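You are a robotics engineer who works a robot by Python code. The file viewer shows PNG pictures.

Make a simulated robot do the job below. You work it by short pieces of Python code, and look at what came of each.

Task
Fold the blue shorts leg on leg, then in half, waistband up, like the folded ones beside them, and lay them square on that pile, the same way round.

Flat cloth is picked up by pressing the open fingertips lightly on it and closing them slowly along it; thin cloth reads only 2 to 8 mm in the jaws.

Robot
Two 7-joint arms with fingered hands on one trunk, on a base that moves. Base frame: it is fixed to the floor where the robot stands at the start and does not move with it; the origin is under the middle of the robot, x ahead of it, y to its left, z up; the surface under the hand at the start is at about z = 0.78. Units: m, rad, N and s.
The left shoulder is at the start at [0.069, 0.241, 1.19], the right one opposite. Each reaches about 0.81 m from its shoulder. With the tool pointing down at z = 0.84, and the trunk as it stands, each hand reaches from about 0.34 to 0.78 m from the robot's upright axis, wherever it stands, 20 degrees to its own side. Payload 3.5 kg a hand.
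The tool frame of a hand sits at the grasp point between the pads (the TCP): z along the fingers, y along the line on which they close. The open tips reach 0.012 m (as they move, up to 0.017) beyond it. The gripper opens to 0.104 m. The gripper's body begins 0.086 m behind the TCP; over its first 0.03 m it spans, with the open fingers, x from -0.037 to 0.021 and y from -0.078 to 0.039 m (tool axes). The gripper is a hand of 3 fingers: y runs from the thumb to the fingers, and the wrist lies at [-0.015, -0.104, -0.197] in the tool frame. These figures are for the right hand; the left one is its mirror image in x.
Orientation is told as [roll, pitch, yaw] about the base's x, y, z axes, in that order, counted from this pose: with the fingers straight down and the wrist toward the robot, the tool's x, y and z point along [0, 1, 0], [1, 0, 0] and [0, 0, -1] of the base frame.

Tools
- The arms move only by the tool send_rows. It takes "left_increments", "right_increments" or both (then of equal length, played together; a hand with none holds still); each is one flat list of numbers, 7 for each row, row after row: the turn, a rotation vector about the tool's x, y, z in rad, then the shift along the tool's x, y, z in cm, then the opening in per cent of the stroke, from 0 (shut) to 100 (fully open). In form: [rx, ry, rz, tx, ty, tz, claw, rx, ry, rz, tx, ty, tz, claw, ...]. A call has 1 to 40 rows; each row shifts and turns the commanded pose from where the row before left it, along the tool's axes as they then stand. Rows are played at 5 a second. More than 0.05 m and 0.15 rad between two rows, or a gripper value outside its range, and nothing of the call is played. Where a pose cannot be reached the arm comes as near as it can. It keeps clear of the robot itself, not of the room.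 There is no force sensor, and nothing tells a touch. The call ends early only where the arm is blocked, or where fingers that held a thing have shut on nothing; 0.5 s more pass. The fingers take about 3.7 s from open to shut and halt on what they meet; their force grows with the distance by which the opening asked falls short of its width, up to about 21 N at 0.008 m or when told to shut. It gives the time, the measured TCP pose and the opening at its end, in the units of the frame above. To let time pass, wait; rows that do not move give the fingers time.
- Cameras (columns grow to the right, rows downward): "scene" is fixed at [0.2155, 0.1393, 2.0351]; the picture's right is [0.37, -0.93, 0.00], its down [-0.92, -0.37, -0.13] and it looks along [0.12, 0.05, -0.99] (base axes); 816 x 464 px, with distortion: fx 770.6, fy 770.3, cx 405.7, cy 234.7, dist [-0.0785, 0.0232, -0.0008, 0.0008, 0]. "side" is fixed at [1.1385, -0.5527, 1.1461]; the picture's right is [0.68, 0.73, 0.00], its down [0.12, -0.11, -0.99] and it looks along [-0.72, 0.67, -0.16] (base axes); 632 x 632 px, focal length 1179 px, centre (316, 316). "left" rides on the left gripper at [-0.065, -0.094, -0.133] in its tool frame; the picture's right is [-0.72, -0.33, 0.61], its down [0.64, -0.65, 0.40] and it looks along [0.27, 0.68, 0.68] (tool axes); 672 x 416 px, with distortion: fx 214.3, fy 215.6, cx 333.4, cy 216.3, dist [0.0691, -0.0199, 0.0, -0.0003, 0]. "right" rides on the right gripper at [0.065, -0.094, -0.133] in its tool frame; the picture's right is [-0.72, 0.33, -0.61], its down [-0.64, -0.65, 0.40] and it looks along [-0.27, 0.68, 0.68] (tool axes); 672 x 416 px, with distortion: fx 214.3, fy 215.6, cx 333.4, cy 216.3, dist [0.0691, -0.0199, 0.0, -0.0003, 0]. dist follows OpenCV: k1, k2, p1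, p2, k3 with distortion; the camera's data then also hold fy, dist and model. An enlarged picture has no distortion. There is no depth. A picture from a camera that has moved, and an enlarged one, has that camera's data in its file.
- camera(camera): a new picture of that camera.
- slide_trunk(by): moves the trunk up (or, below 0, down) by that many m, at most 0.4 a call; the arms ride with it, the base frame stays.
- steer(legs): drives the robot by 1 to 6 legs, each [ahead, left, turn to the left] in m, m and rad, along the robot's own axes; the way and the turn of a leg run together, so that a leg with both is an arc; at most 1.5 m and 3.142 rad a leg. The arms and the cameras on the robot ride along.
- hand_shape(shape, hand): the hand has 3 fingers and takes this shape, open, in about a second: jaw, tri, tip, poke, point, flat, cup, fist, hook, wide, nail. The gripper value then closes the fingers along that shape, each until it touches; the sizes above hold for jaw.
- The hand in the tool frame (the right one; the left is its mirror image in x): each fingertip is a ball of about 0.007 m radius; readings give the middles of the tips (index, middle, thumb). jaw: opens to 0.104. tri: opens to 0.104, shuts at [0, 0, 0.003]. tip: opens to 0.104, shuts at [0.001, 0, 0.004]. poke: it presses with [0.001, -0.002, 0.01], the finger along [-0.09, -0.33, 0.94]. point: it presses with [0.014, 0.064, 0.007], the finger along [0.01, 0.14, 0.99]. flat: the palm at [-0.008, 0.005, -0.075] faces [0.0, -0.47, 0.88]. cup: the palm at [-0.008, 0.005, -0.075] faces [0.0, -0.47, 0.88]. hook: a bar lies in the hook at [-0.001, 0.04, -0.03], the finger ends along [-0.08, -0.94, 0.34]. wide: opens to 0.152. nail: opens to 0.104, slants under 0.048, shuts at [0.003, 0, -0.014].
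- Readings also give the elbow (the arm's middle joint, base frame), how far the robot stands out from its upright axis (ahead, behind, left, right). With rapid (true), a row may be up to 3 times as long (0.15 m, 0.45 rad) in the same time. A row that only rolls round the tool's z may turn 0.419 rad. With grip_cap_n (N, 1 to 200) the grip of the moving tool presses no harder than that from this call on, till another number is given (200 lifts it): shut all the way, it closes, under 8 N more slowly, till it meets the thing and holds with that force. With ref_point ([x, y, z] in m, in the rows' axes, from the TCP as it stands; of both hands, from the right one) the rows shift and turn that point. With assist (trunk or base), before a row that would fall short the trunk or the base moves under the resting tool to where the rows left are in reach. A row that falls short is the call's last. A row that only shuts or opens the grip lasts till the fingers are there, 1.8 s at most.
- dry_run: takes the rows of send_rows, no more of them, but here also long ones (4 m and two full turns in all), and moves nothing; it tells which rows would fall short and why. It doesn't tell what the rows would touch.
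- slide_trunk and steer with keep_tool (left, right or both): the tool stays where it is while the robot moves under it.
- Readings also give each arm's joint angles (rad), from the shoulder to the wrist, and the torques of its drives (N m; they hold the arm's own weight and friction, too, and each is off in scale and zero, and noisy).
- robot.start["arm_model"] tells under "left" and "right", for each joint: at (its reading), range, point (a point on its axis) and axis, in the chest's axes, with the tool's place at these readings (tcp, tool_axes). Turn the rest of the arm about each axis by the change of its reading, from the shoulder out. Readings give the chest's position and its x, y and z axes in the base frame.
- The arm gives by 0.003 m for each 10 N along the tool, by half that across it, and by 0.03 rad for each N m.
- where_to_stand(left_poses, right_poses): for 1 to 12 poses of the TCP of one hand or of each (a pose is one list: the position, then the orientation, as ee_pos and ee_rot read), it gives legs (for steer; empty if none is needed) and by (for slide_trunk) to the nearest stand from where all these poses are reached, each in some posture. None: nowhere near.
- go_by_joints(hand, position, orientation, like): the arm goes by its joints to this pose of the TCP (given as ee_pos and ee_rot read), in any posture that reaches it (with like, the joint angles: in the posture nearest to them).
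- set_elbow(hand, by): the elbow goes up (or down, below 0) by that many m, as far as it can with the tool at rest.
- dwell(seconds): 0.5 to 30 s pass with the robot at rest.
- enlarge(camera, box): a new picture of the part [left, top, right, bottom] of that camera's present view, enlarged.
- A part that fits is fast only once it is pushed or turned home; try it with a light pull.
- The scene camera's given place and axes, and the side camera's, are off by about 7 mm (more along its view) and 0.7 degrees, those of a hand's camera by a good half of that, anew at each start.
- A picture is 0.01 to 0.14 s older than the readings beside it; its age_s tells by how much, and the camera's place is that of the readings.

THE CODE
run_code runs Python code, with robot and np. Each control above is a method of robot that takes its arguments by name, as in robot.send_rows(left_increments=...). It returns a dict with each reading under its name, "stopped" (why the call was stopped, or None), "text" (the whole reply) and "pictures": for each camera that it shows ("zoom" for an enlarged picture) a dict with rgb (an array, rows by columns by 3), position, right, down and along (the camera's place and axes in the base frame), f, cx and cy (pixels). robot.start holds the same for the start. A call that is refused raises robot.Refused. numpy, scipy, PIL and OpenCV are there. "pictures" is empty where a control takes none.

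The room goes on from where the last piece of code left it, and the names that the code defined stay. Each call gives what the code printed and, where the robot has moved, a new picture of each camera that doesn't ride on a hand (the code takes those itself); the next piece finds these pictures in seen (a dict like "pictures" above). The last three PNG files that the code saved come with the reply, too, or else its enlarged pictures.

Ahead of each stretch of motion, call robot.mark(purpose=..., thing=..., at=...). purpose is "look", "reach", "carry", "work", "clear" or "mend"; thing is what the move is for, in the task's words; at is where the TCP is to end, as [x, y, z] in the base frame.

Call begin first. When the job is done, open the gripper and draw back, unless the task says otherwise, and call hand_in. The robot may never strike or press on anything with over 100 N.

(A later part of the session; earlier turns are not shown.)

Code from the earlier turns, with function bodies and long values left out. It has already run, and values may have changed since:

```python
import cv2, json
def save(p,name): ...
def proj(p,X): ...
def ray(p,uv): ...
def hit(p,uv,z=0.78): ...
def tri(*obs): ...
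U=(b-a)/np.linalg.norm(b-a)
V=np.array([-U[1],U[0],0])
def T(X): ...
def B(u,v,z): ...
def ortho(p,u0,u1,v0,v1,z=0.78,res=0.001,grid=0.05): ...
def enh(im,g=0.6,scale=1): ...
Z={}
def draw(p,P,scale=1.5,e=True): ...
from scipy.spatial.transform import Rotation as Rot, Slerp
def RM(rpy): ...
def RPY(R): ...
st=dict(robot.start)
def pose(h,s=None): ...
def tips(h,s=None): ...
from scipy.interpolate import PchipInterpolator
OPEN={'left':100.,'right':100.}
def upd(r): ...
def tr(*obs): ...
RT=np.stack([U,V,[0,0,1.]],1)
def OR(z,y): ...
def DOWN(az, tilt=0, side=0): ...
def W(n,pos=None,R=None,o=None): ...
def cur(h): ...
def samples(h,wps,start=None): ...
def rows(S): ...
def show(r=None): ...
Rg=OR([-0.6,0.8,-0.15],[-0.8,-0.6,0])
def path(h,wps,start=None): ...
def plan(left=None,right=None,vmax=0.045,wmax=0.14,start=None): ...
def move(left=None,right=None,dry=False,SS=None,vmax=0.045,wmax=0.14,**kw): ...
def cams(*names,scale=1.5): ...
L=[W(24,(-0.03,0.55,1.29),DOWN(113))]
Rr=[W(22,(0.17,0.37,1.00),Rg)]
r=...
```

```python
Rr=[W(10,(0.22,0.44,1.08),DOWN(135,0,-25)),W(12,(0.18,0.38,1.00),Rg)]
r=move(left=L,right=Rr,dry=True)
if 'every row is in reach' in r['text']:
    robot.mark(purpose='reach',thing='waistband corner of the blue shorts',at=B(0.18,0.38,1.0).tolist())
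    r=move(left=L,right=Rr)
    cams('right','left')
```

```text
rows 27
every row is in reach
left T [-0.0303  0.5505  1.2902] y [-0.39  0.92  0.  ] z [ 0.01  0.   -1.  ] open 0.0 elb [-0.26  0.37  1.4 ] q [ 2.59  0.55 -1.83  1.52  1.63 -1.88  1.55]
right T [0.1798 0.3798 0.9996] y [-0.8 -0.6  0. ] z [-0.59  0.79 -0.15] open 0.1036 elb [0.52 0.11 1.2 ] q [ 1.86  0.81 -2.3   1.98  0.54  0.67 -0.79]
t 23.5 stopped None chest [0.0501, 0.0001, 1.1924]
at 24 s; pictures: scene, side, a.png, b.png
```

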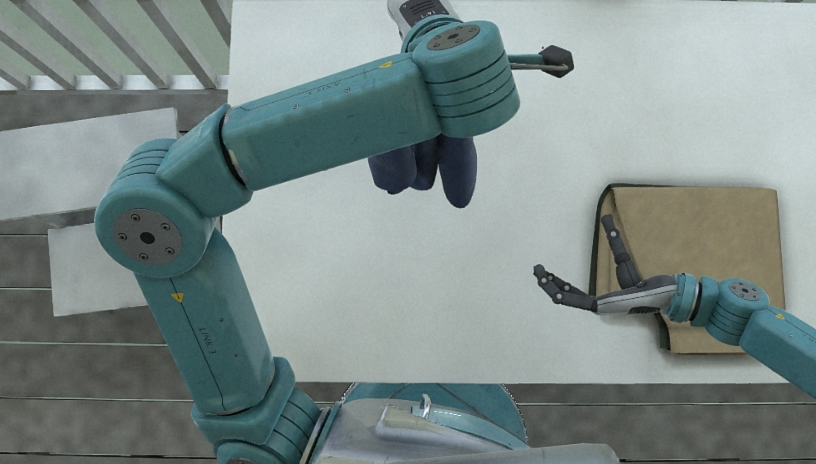

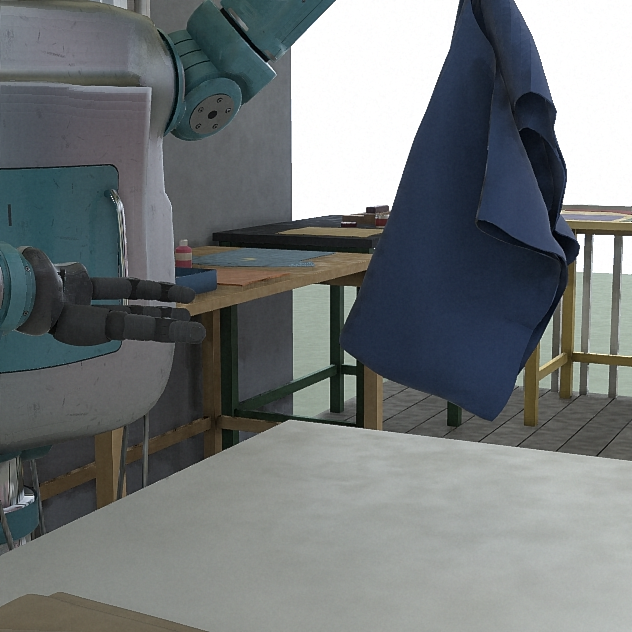

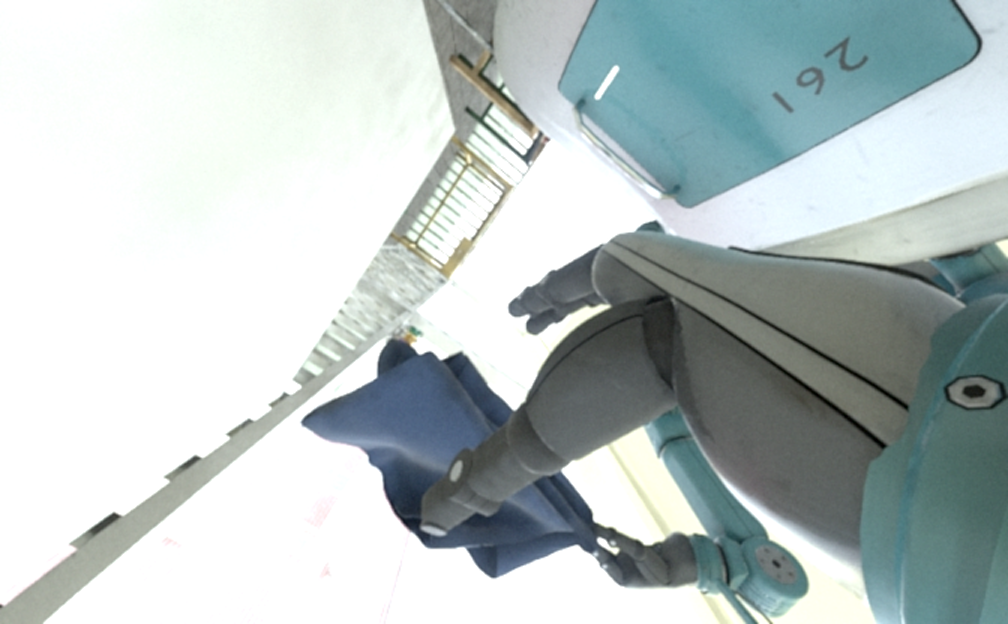

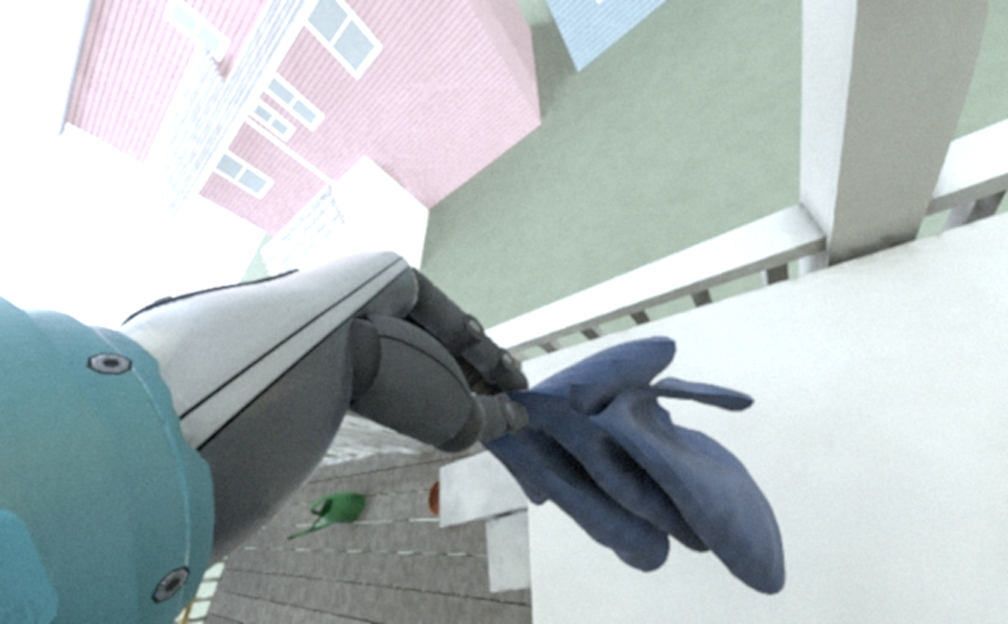

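```python
def zoom(cam,box,key,f,scale=1.6,e=True):
    r=robot.enlarge(camera=cam,box=box); Z[key]=r['pictures']['zoom']
    save(enh(Z[key]['rgb'],scale=scale) if e else cv2.resize(Z[key]['rgb'],None,fx=scale,fy=scale,interpolation=cv2.INTER_CUBIC),f+'.png')
zoom('right',[180,200,420,400],'r2','a',2)
zoom('scene',[340,120,510,220],'c2','b',1.5)
zoom('scene',[570,170,800,365],'pileS','c',1.7,False)
```

```text
at 25 s; pictures: a.png, b.png, c.png
```

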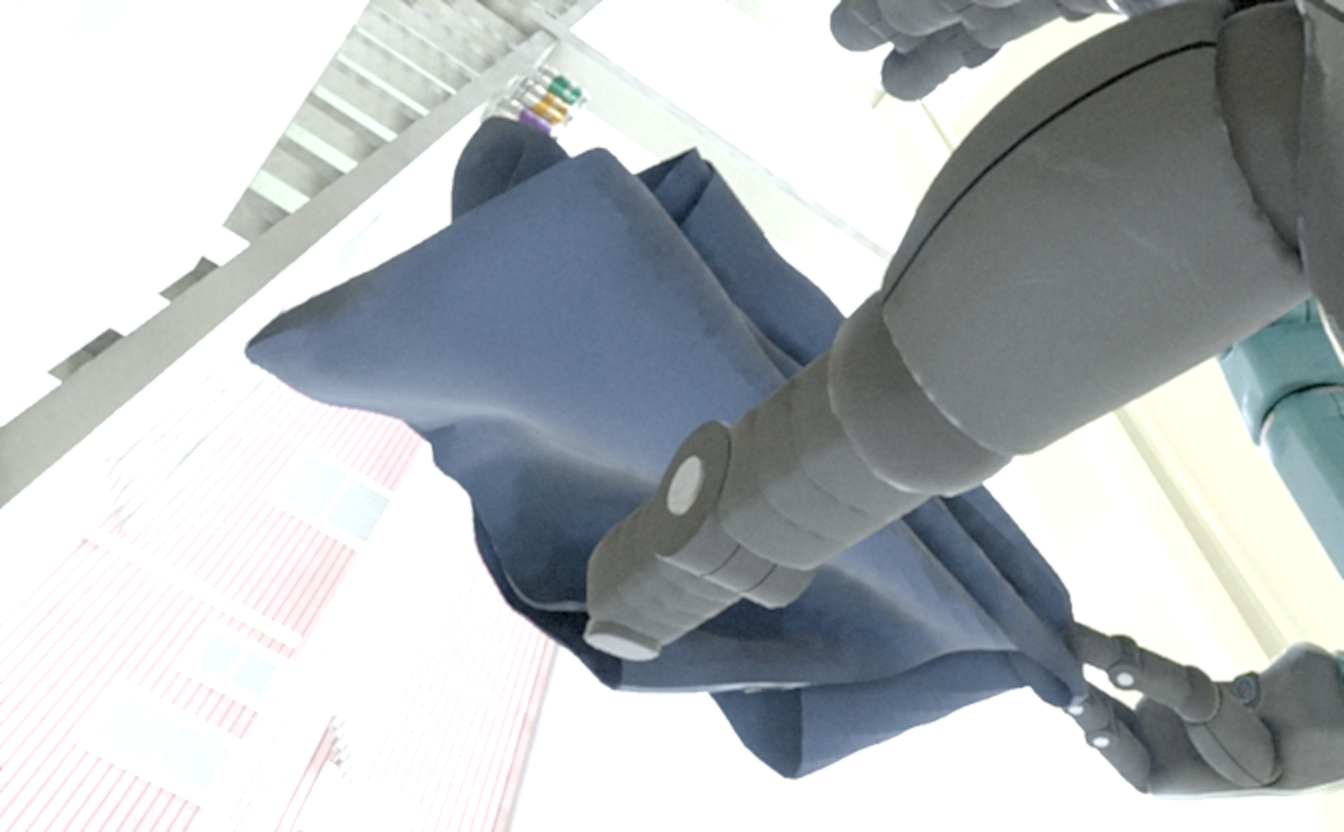

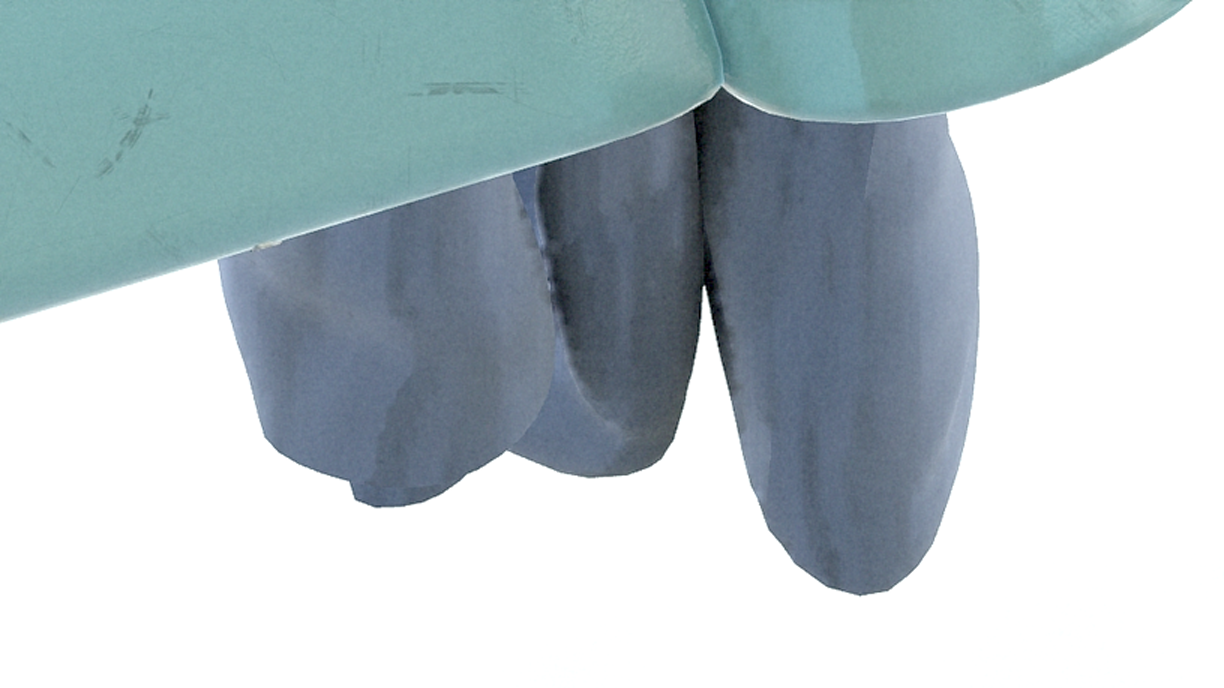

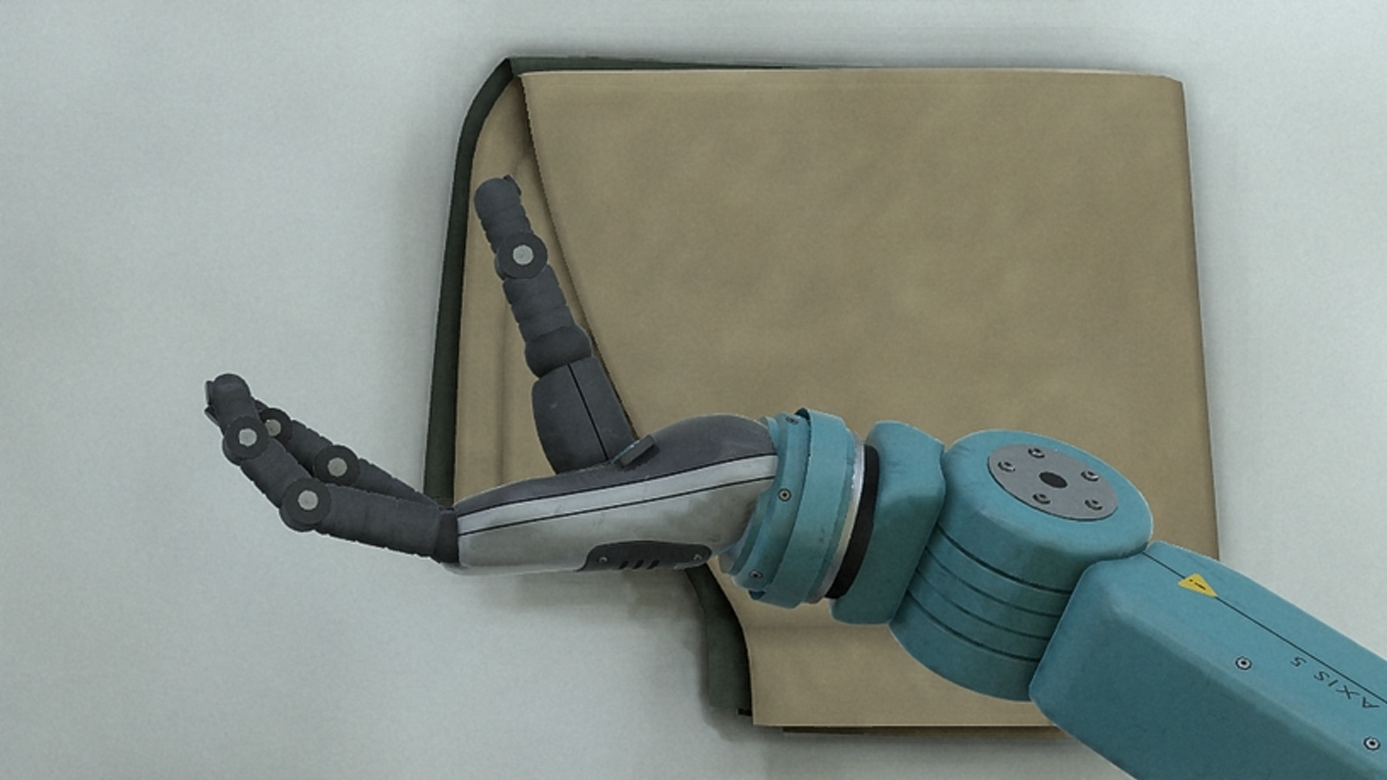

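```python
L=[W(14,(-0.04,0.53,1.28),DOWN(188))]
r=move(left=L,dry=True)
if 'every row is in reach' in r['text']:
    robot.mark(purpose='work',thing='blue shorts',at=B(-0.04,0.53,1.28).tolist())
    r=move(left=L)
    time.sleep(2)
    zoom('right',[180,190,420,400],'r2','a',2)
    zoom('side',[320,190,600,470],'s2','b',1.6)
```

```text
rows 15
left hand would fall short: row 11, 12 (row 11: joint 3, 6 at its end (1 is at the shoulder); short by 0.001 m and 0.052 rad; the last pose is in reach with the trunk moved by 0.1 m; with assist the robot looks for a place from which the rows are in reach)
at 25 s; pictures: scene, side
```

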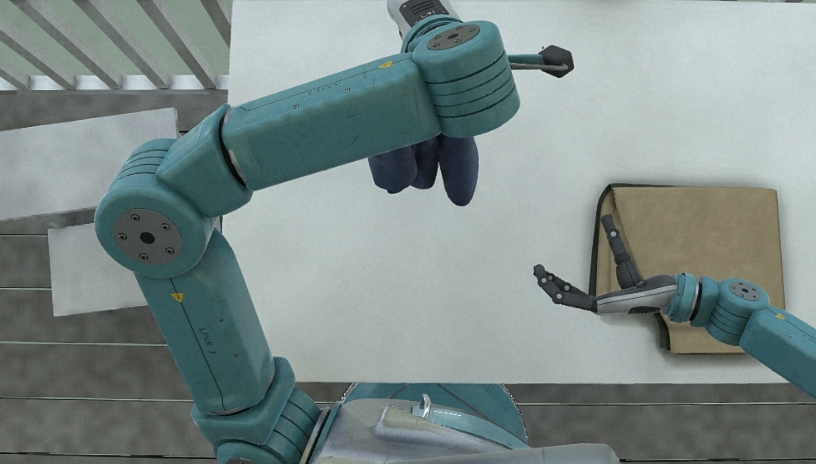

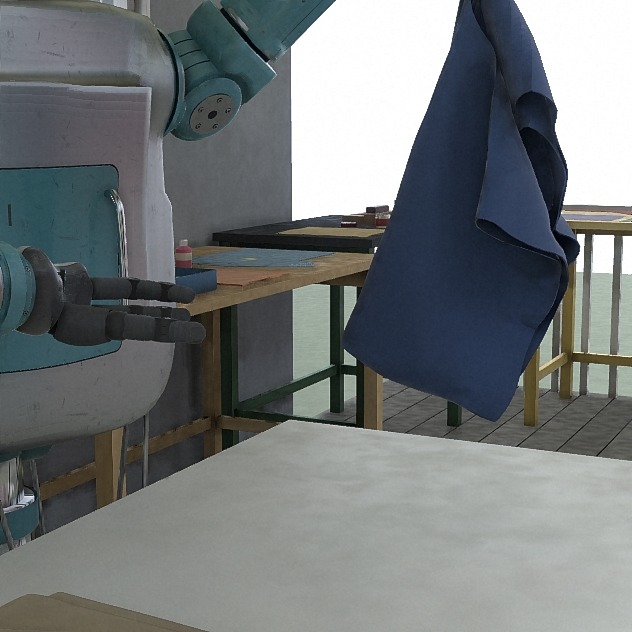

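```python
for p,R in [((-0.05,0.52,1.26),DOWN(188)),((-0.05,0.52,1.27),DOWN(180)),((-0.05,0.52,1.28),DOWN(188,0,-12)),((-0.05,0.52,1.28),DOWN(188,0,12)),((-0.05,0.52,1.28),DOWN(188,-12,0))]:
    print(p,(RT.T@R)[:,2].round(2)); r=move(left=[W(14,p,R)],dry=True)
```

```text
(-0.05, 0.52, 1.26) [-0.  0. -1.]
rows 15
every row is in reach
(-0.05, 0.52, 1.27) [-0.  0. -1.]
rows 14
every row is in reach
(-0.05, 0.52, 1.28) [-0.03  0.21 -0.98]
rows 15
every row is in reach
(-0.05, 0.52, 1.28) [ 0.03 -0.21 -0.98]
rows 15
left hand would fall short: row 10, 11, 12, 13 (row 10: joint 3, 6 at its end (1 is at the shoulder); short by 0.003 m and 0.122 rad; the last pose is in reach with the trunk moved by 0.15 m; with assist the robot looks for a place from which the rows are in reach)
(-0.05, 0.52, 1.28) [ 0.21  0.03 -0.98]
rows 15
every row is in reach
at 25 s; pictures: scene, side
```

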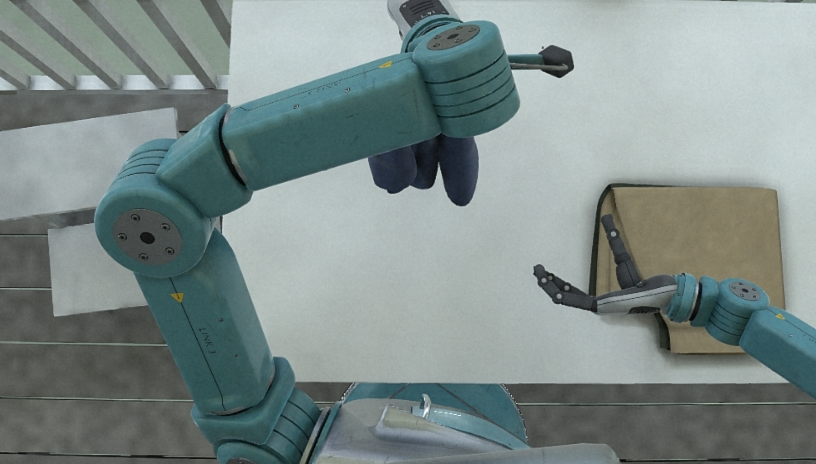

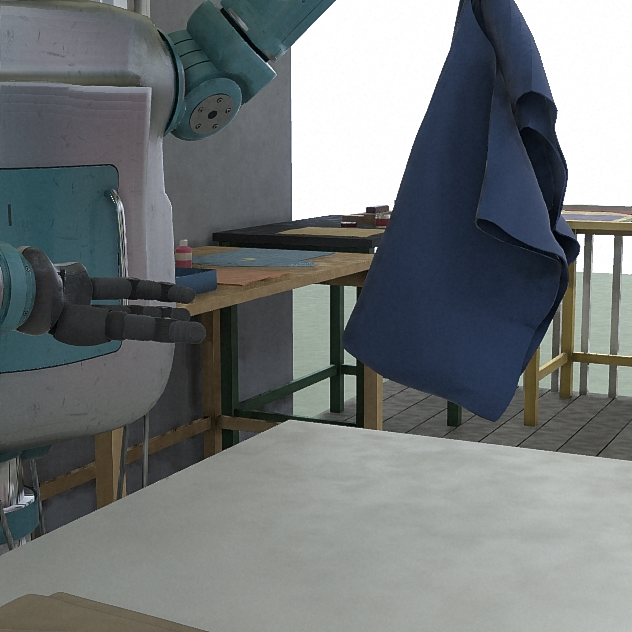

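```python
L=[W(14,(-0.04,0.53,1.29),DOWN(188,-10,-8))]
r=move(left=L,dry=True)
if 'every row is in reach' in r['text']:
    robot.mark(purpose='work',thing='blue shorts',at=B(-0.04,0.53,1.29).tolist())
    r=move(left=L)
    time.sleep(1.5)
    zoom('right',[180,190,420,400],'r2','a',2)
    zoom('side',[320,190,600,470],'s2','b',1.6)
```

```text
rows 15
every row is in reach
left T [-0.0396  0.5294  1.289 ] y [-0.98 -0.14 -0.17] z [ 0.15  0.16 -0.98] open 0.0 elb [-0.17  0.32  1.44] q [ 2.79  0.18 -2.46  1.16  2.33 -2.01  2.57]
right T [0.18   0.3797 0.9997] y [-0.8 -0.6  0. ] z [-0.59  0.79 -0.15] open 0.1036 elb [0.52 0.11 1.21] q [ 1.86  0.81 -2.3   1.97  0.54  0.67 -0.79]
t 28.0 stopped None chest [0.0499, -0.0001, 1.1929]
Traceback (most recent call last):
  File "code22", line 7, in <module>
    time.sleep(1.5)
    ^^^^
NameError: name 'time' is not defined. Did you forget to import 'time'?
at 28 s; pictures: scene, side
```

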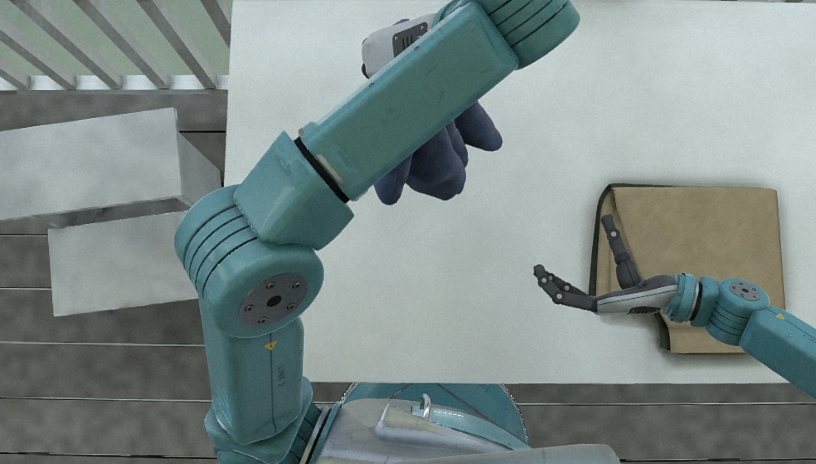

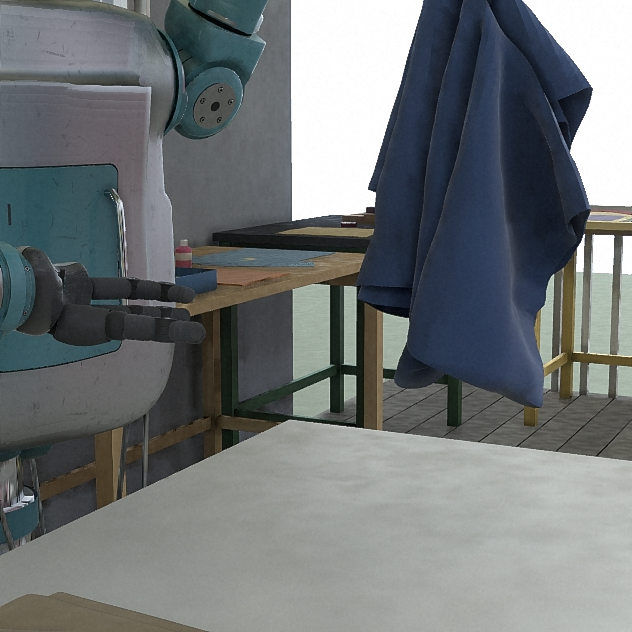

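```python
import time
zoom('right',[180,190,420,400],'r2','a',2)
zoom('side',[340,220,560,440],'s2','b',1.6)
zoom('scene',[350,90,520,220],'c2','c',1.5)
```

```text
at 30 s; pictures: a.png, b.png, c.png
```

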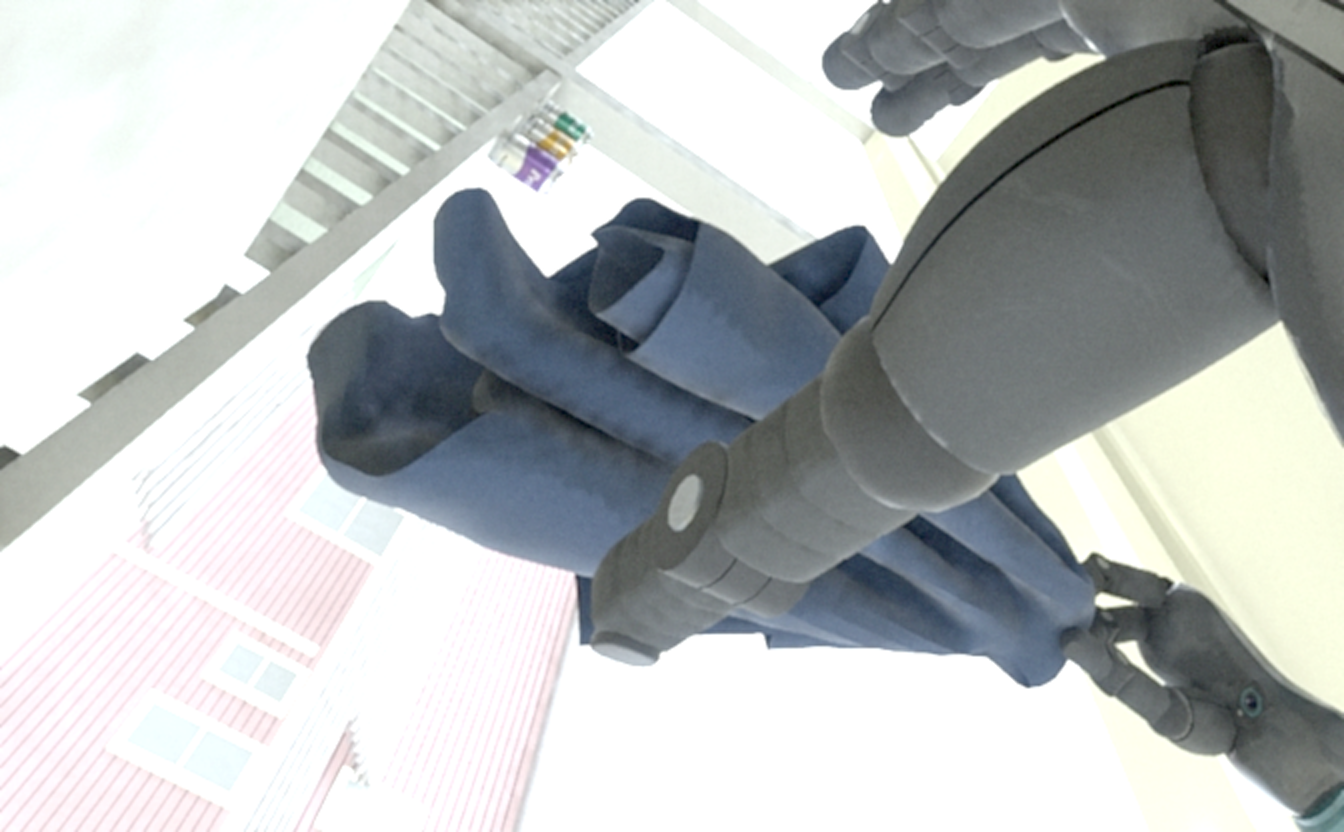

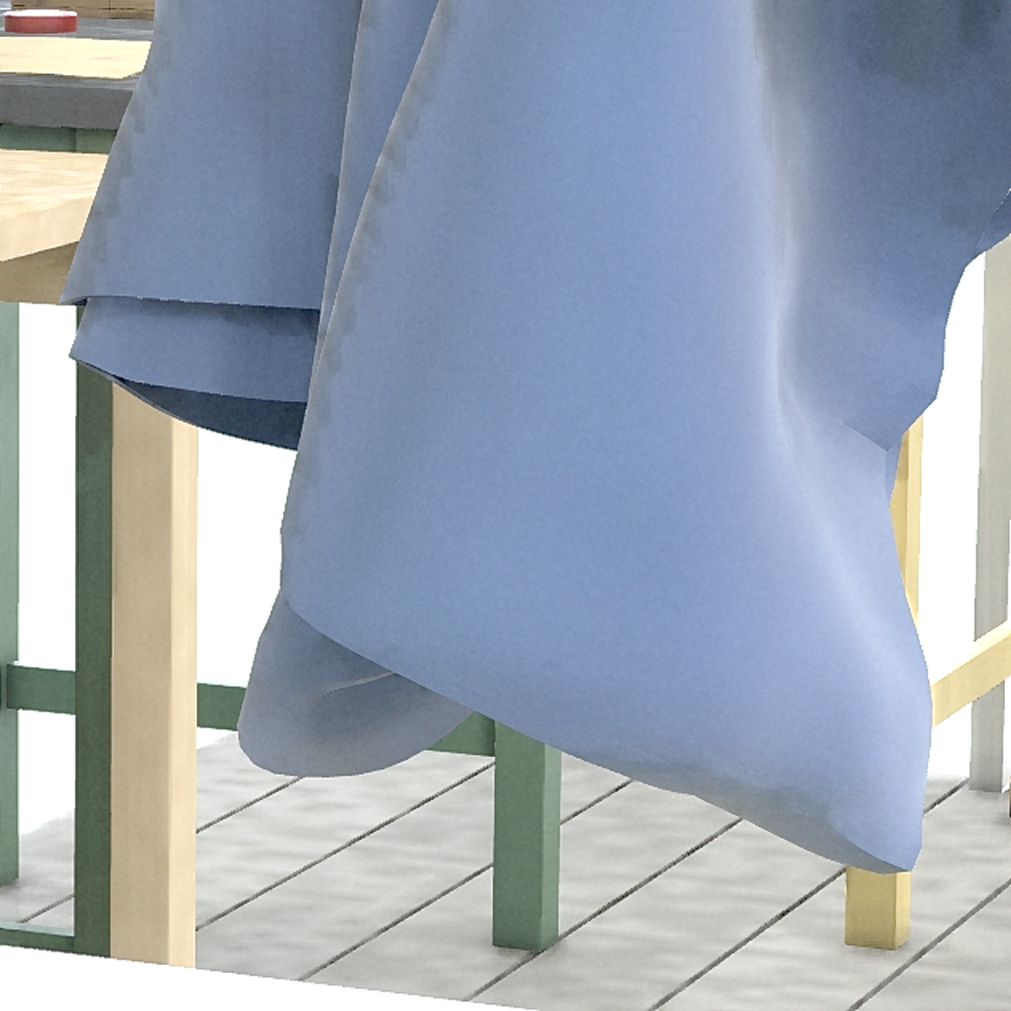

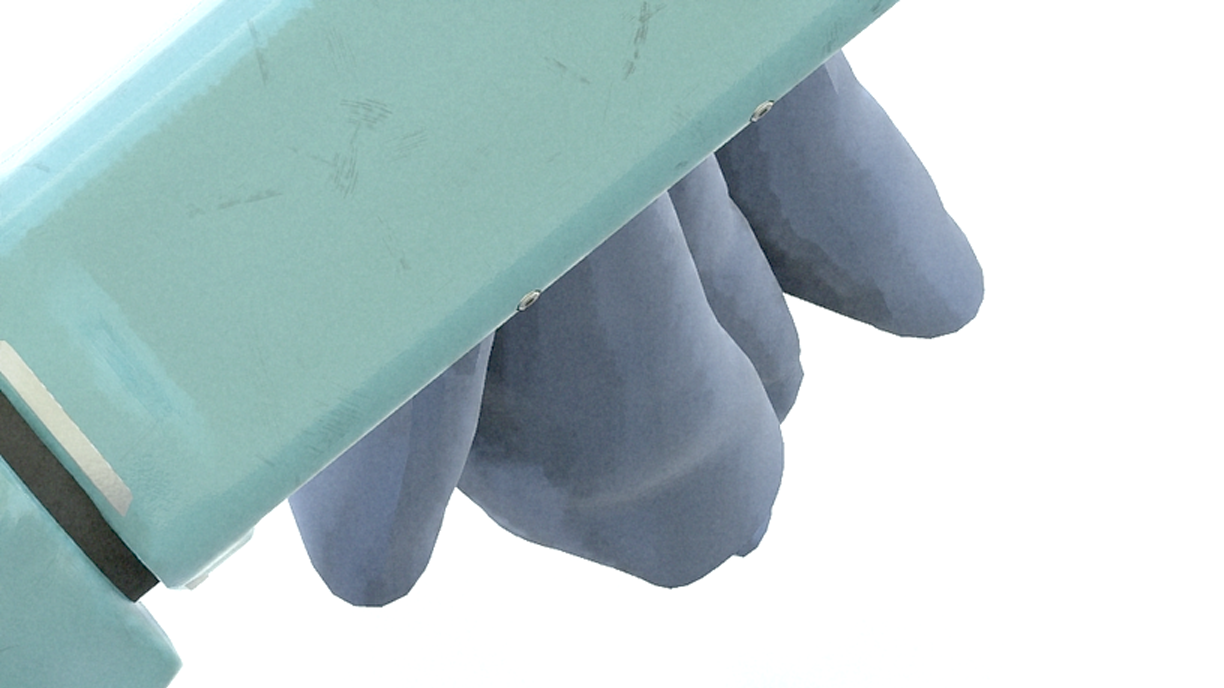

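```python
Q={}
Q['w2']=tr(('s2',(242,742),1.6),('r2',(478,192),2))
Q['w2b']=tr(('s2',(290,772),1.6),('r2',(440,215),2))
Q['w2c']=tr(('s2',(242,742),1.6),('c2',(745,555),1.5))
Q['l3']=tr(('s2',(62,302),1.6),('r2',(698,225),2))
Q['l3b']=tr(('s2',(70,355),1.6),('r2',(595,235),2))
Q['big']=tr(('s2',(288,590),1.6),('r2',(385,475),2))
Q['big2']=tr(('s2',(288,590),1.6),('c2',(975,300),1.5))
Q['hem2']=tr(('s2',(910,870),1.6),('r2',(310,355),2))
Q['hip']=tr(('c2',(800,375),1.5),('r2',(450,335),2))
for n,X in zip('imt',tips('left')): Q['l'+n]=X
for n,X in zip('imt',tips('right')): Q['r'+n]=X
save(draw(Z['s2'],Q,1.6),'a.png');save(draw(Z['r2'],Q,2),'b.png');save(draw(Z['c2'],Q,1.5),'c.png')
```

```text
T [0.    0.482 0.928] base [0.449 0.177 0.928] [0. 0.]
T [0.008 0.495 0.924] base [0.463 0.175 0.924] [0.0016 0.0016]
T [0.022 0.474 0.93 ] base [0.449 0.154 0.93 ] [0.0161 0.0161]
T [-0.003  0.444  1.009] base [0.411 0.166 1.009] [0.001 0.001]
T [0.02  0.458 0.989] base [0.433 0.15  0.989] [0.0146 0.0146]
T [0.096 0.529 0.969] base [0.528 0.106 0.969] [0.0081 0.0081]
T [0.086 0.522 0.975] base [0.517 0.112 0.975] [0.0024 0.0024]
T [-0.028  0.604  0.908] base [0.551 0.248 0.908] [0.0017 0.0017]
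T [0.044 0.508 0.951] base [0.489 0.146 0.951] [0.0043 0.0043]
at 30 s; pictures: a.png, b.png, c.png
```

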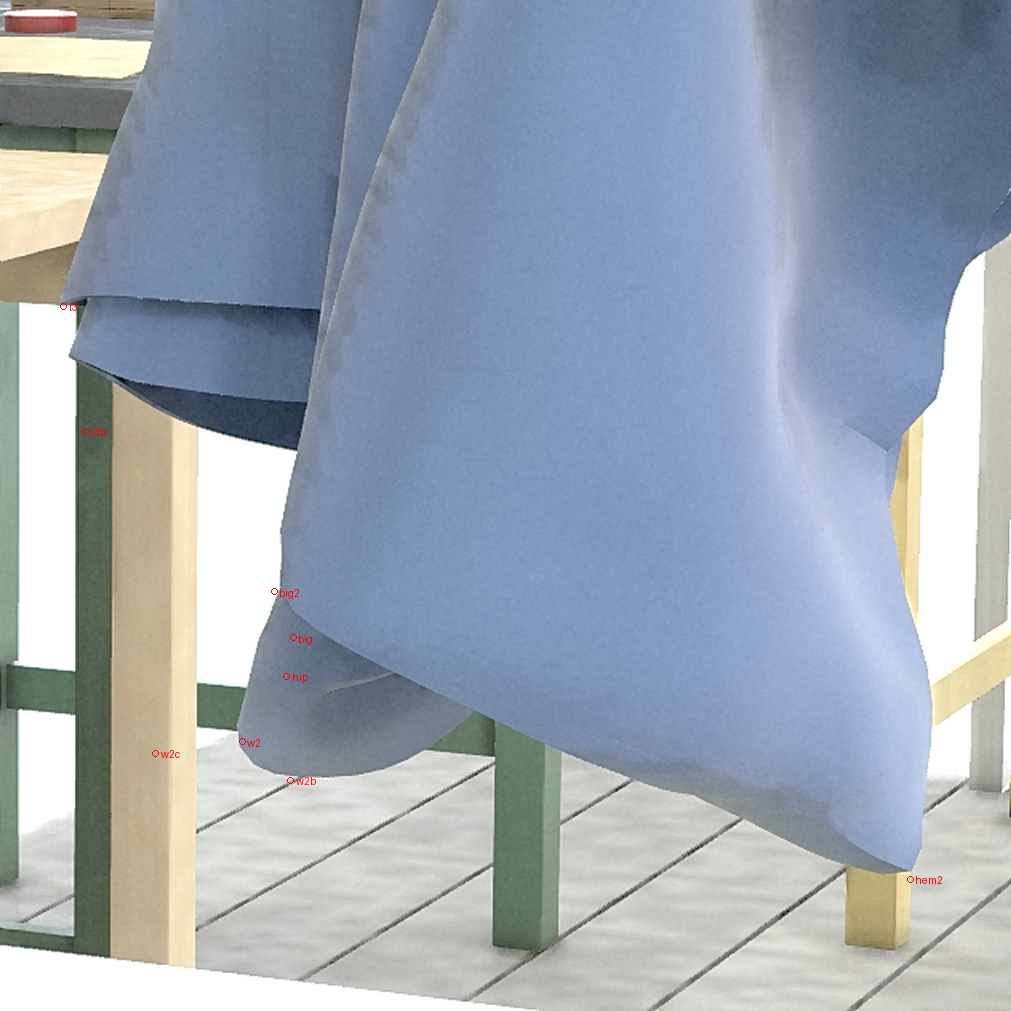

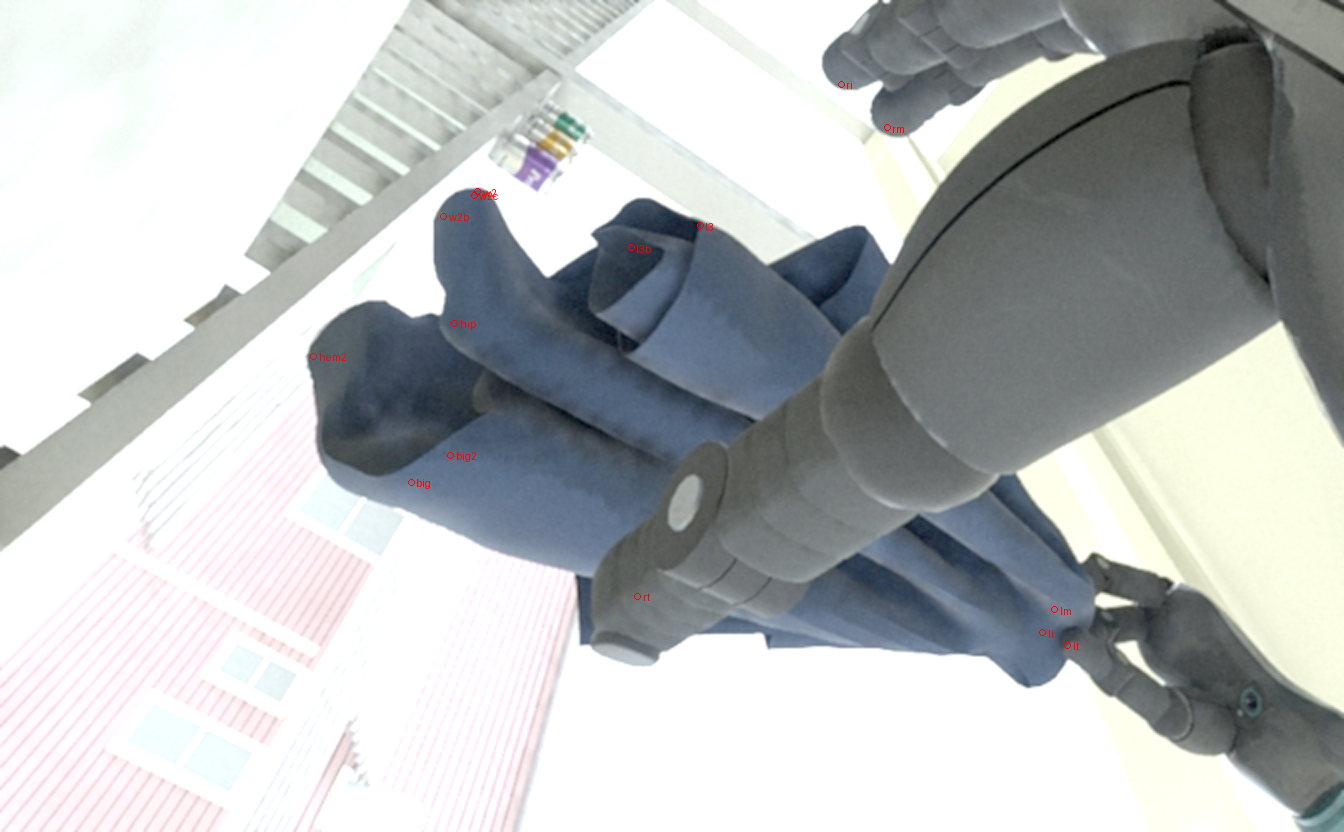

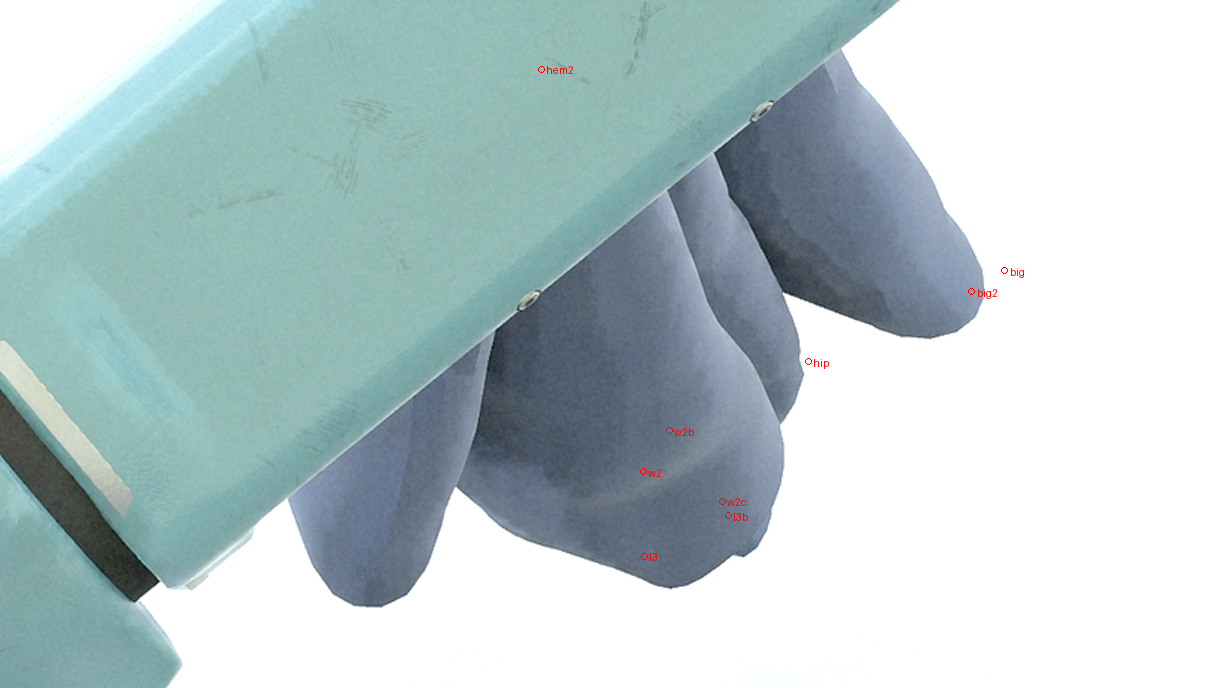

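```python
def parts(p,R,h='right'):
    s=1 if h=='right' else -1
    P=B(*p); return {k:T(P+R@np.array(v)).round(3) for k,v in dict(wrist=[-0.015*s,-0.104,-0.197],cam=[0.065*s,-0.094,-0.133]).items()}
for z,y in [([-0.25,0.93,0.2],[-0.2,-0.3,0.93]),([-0.2,0.95,0.15],[-0.45,-0.25,0.85]),([-0.15,0.97,0.15],[-0.65,-0.25,0.7])]:
    R=OR(z,y);g=np.array([0.009,0.508,0.943]);zt=(RT.T@R)[:,2]
    print(parts(g,R))
    r=move(right=[W(12,g-0.09*zt,R),W(6,g)],dry=True)
```

```text
{'wrist': array([0.095, 0.352, 0.809]), 'cam': array([0.001, 0.394, 0.81 ])}
rows 19
every row is in reach
{'wrist': array([0.11 , 0.343, 0.831]), 'cam': array([0.023, 0.394, 0.81 ])}
rows 19
every row is in reach
{'wrist': array([0.119, 0.338, 0.849]), 'cam': array([0.044, 0.398, 0.811])}
rows 18
every row is in reach
at 30 s; pictures: scene, side
```

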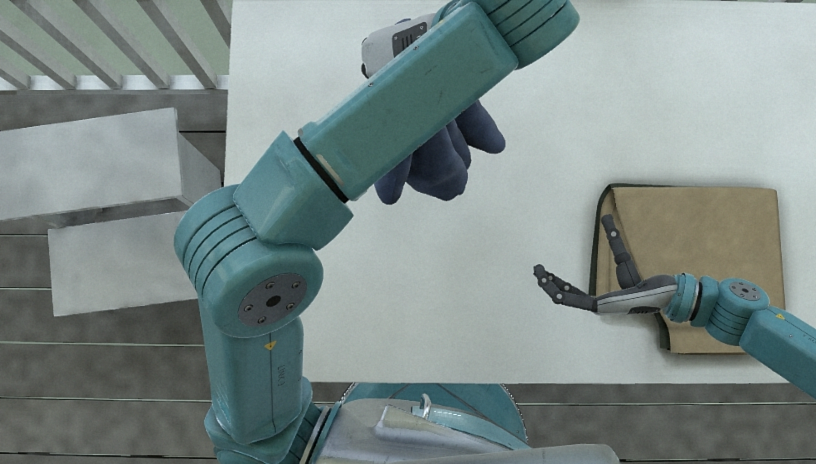

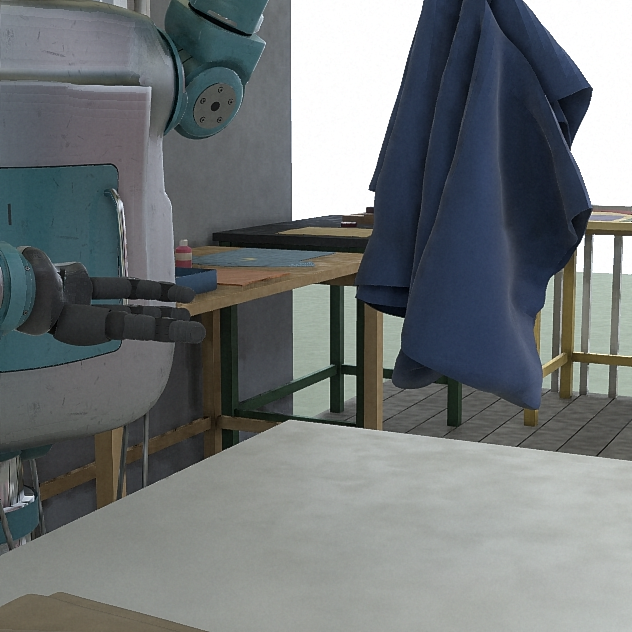

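```python
robot.mark(purpose='work',thing='blue shorts',at=B(-0.04,0.53,1.44).tolist())
r=upd(robot.slide_trunk(by=0.15)); print(r['stopped'],r['chest axes']); show()
time.sleep(1)
zoom('right',[180,190,420,400],'r2','a',2)
zoom('side',[330,60,560,290],'s2','b',1.6)
```

```text
None [[0.999, 0.0, -0.0446], [0.0, 1.0, 0.0], [0.0446, 0.0, 0.999]]
left T [-0.0401  0.5298  1.4384] y [-0.98 -0.13 -0.17] z [ 0.15  0.16 -0.98] open 0.0 elb [-0.15  0.3   1.58] q [ 2.61  0.09 -2.56  0.96  2.35 -2.    2.44]
right T [0.1799 0.38   1.1492] y [-0.8 -0.6  0. ] z [-0.59  0.79 -0.15] open 0.1036 elb [0.51 0.05 1.27] q [ 1.28  0.88 -1.63  1.83 -0.18  0.68 -0.16]
t 32.9 stopped None chest [0.0165, -0.0, 1.343]
at 35 s; pictures: scene, side, a.png, b.png
```

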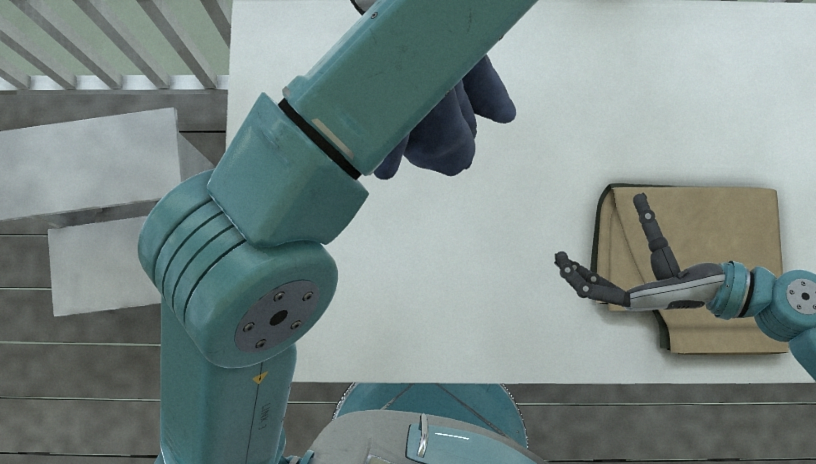

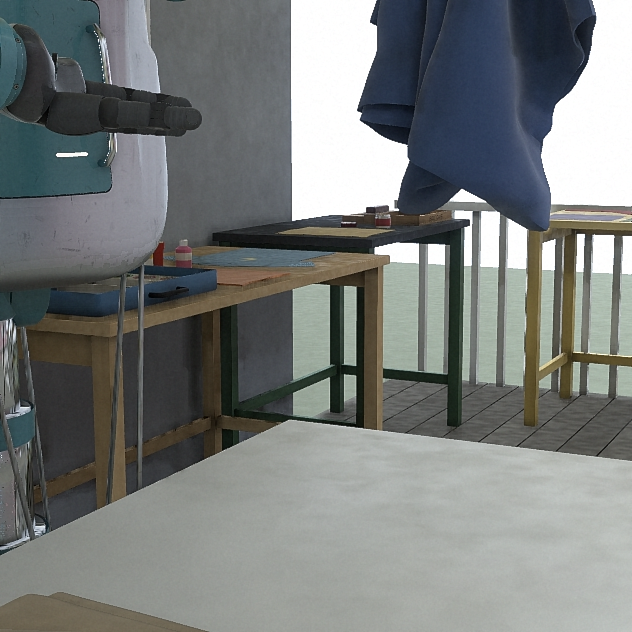

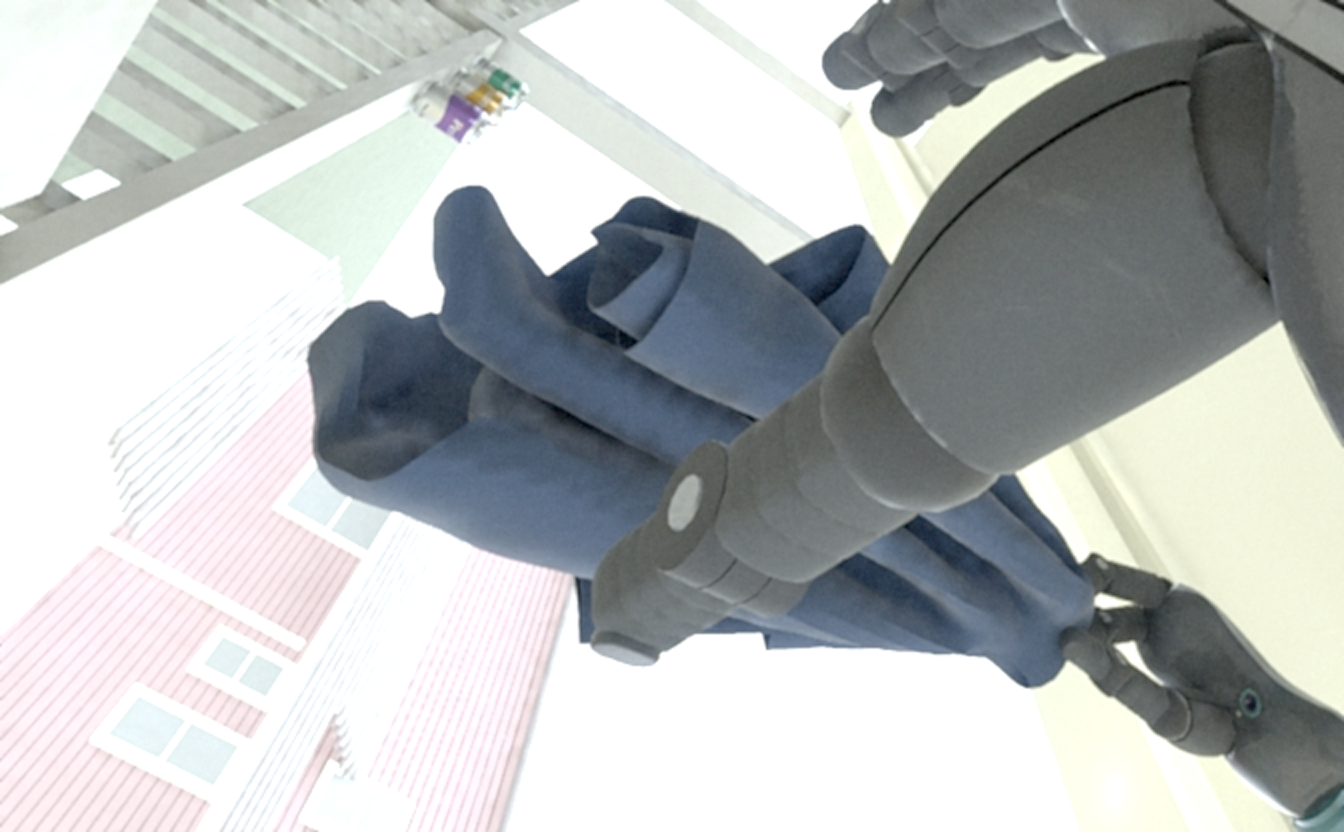

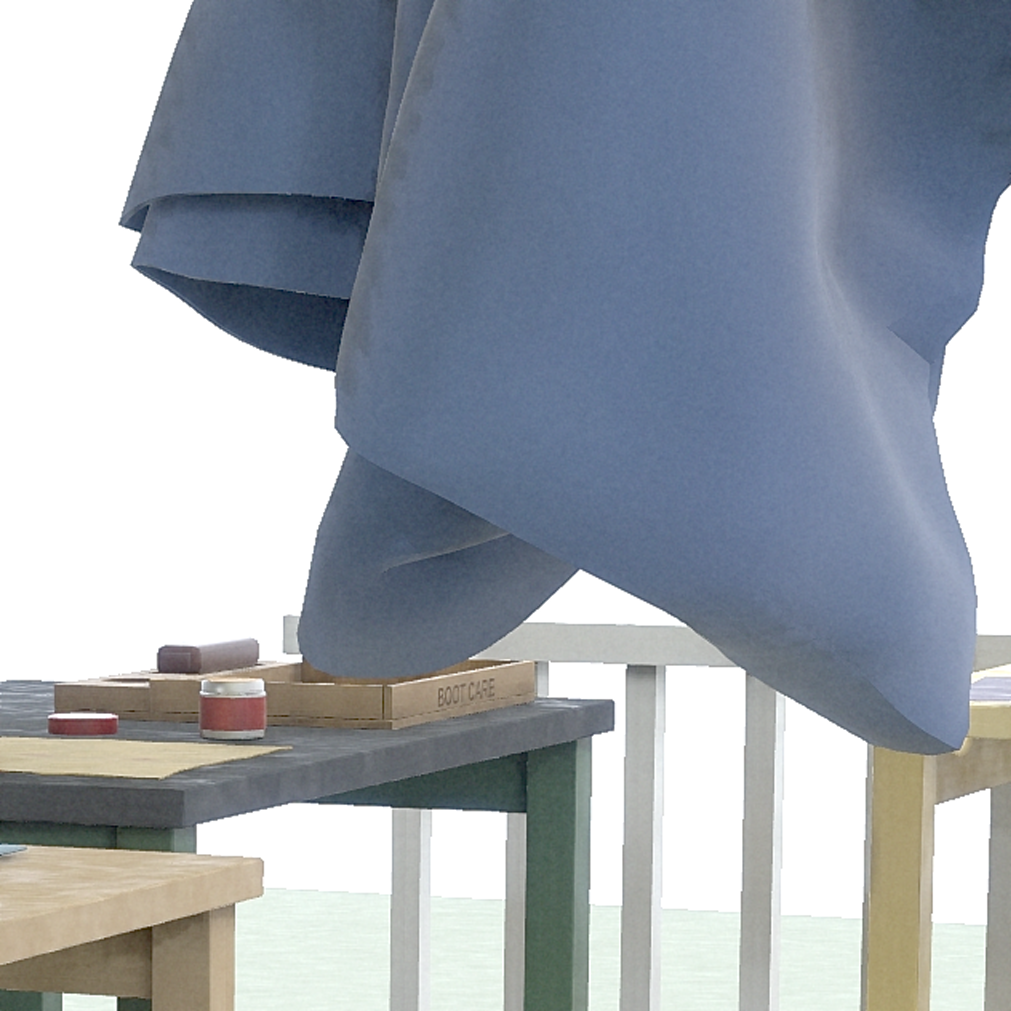

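```python
w=tr(('s2',(300,645),1.6),('r2',(478,188),2))
R=OR([-0.22,0.94,0.22],[-0.33,-0.3,0.9]);zt=(RT.T@R)[:,2]
g=np.array([0.009,0.508,1.093])
pre=g-0.07*zt
print(parts(pre,R))
Rr=[W(13,pre,R,55)]
r=move(right=Rr,dry=True)
if 'every row is in reach' in r['text']:
    robot.mark(purpose='reach',thing='waistband corner of the blue shorts',at=B(*g).tolist())
    r=move(right=Rr)
    zoom('right',[170,120,450,400],'r2','a',2)
    zoom('side',[270,70,500,300],'s2','b',1.6)
```

```text
T [-0.006  0.483  1.078] base [0.447 0.183 1.078] [0.001 0.001]
{'wrist': array([0.117, 0.286, 0.946]), 'cam': array([0.026, 0.334, 0.939])}
rows 14
every row is in reach
left T [-0.0401  0.5293  1.4394] y [-0.98 -0.14 -0.17] z [ 0.15  0.16 -0.98] open 0.0 elb [-0.15  0.3   1.58] q [ 2.6   0.08 -2.56  0.94  2.35 -2.01  2.43]
right T [0.0249 0.4416 1.0787] y [-0.33 -0.29  0.9 ] z [-0.22  0.95  0.23] open 0.0559 elb [0.25 0.07 1.07] q [ 0.43 -0.03 -1.13  1.    0.38  1.16 -0.61]
t 39.7 stopped None chest [0.0161, 0.0001, 1.343]
at 40 s; pictures: scene, side, a.png, b.png
```

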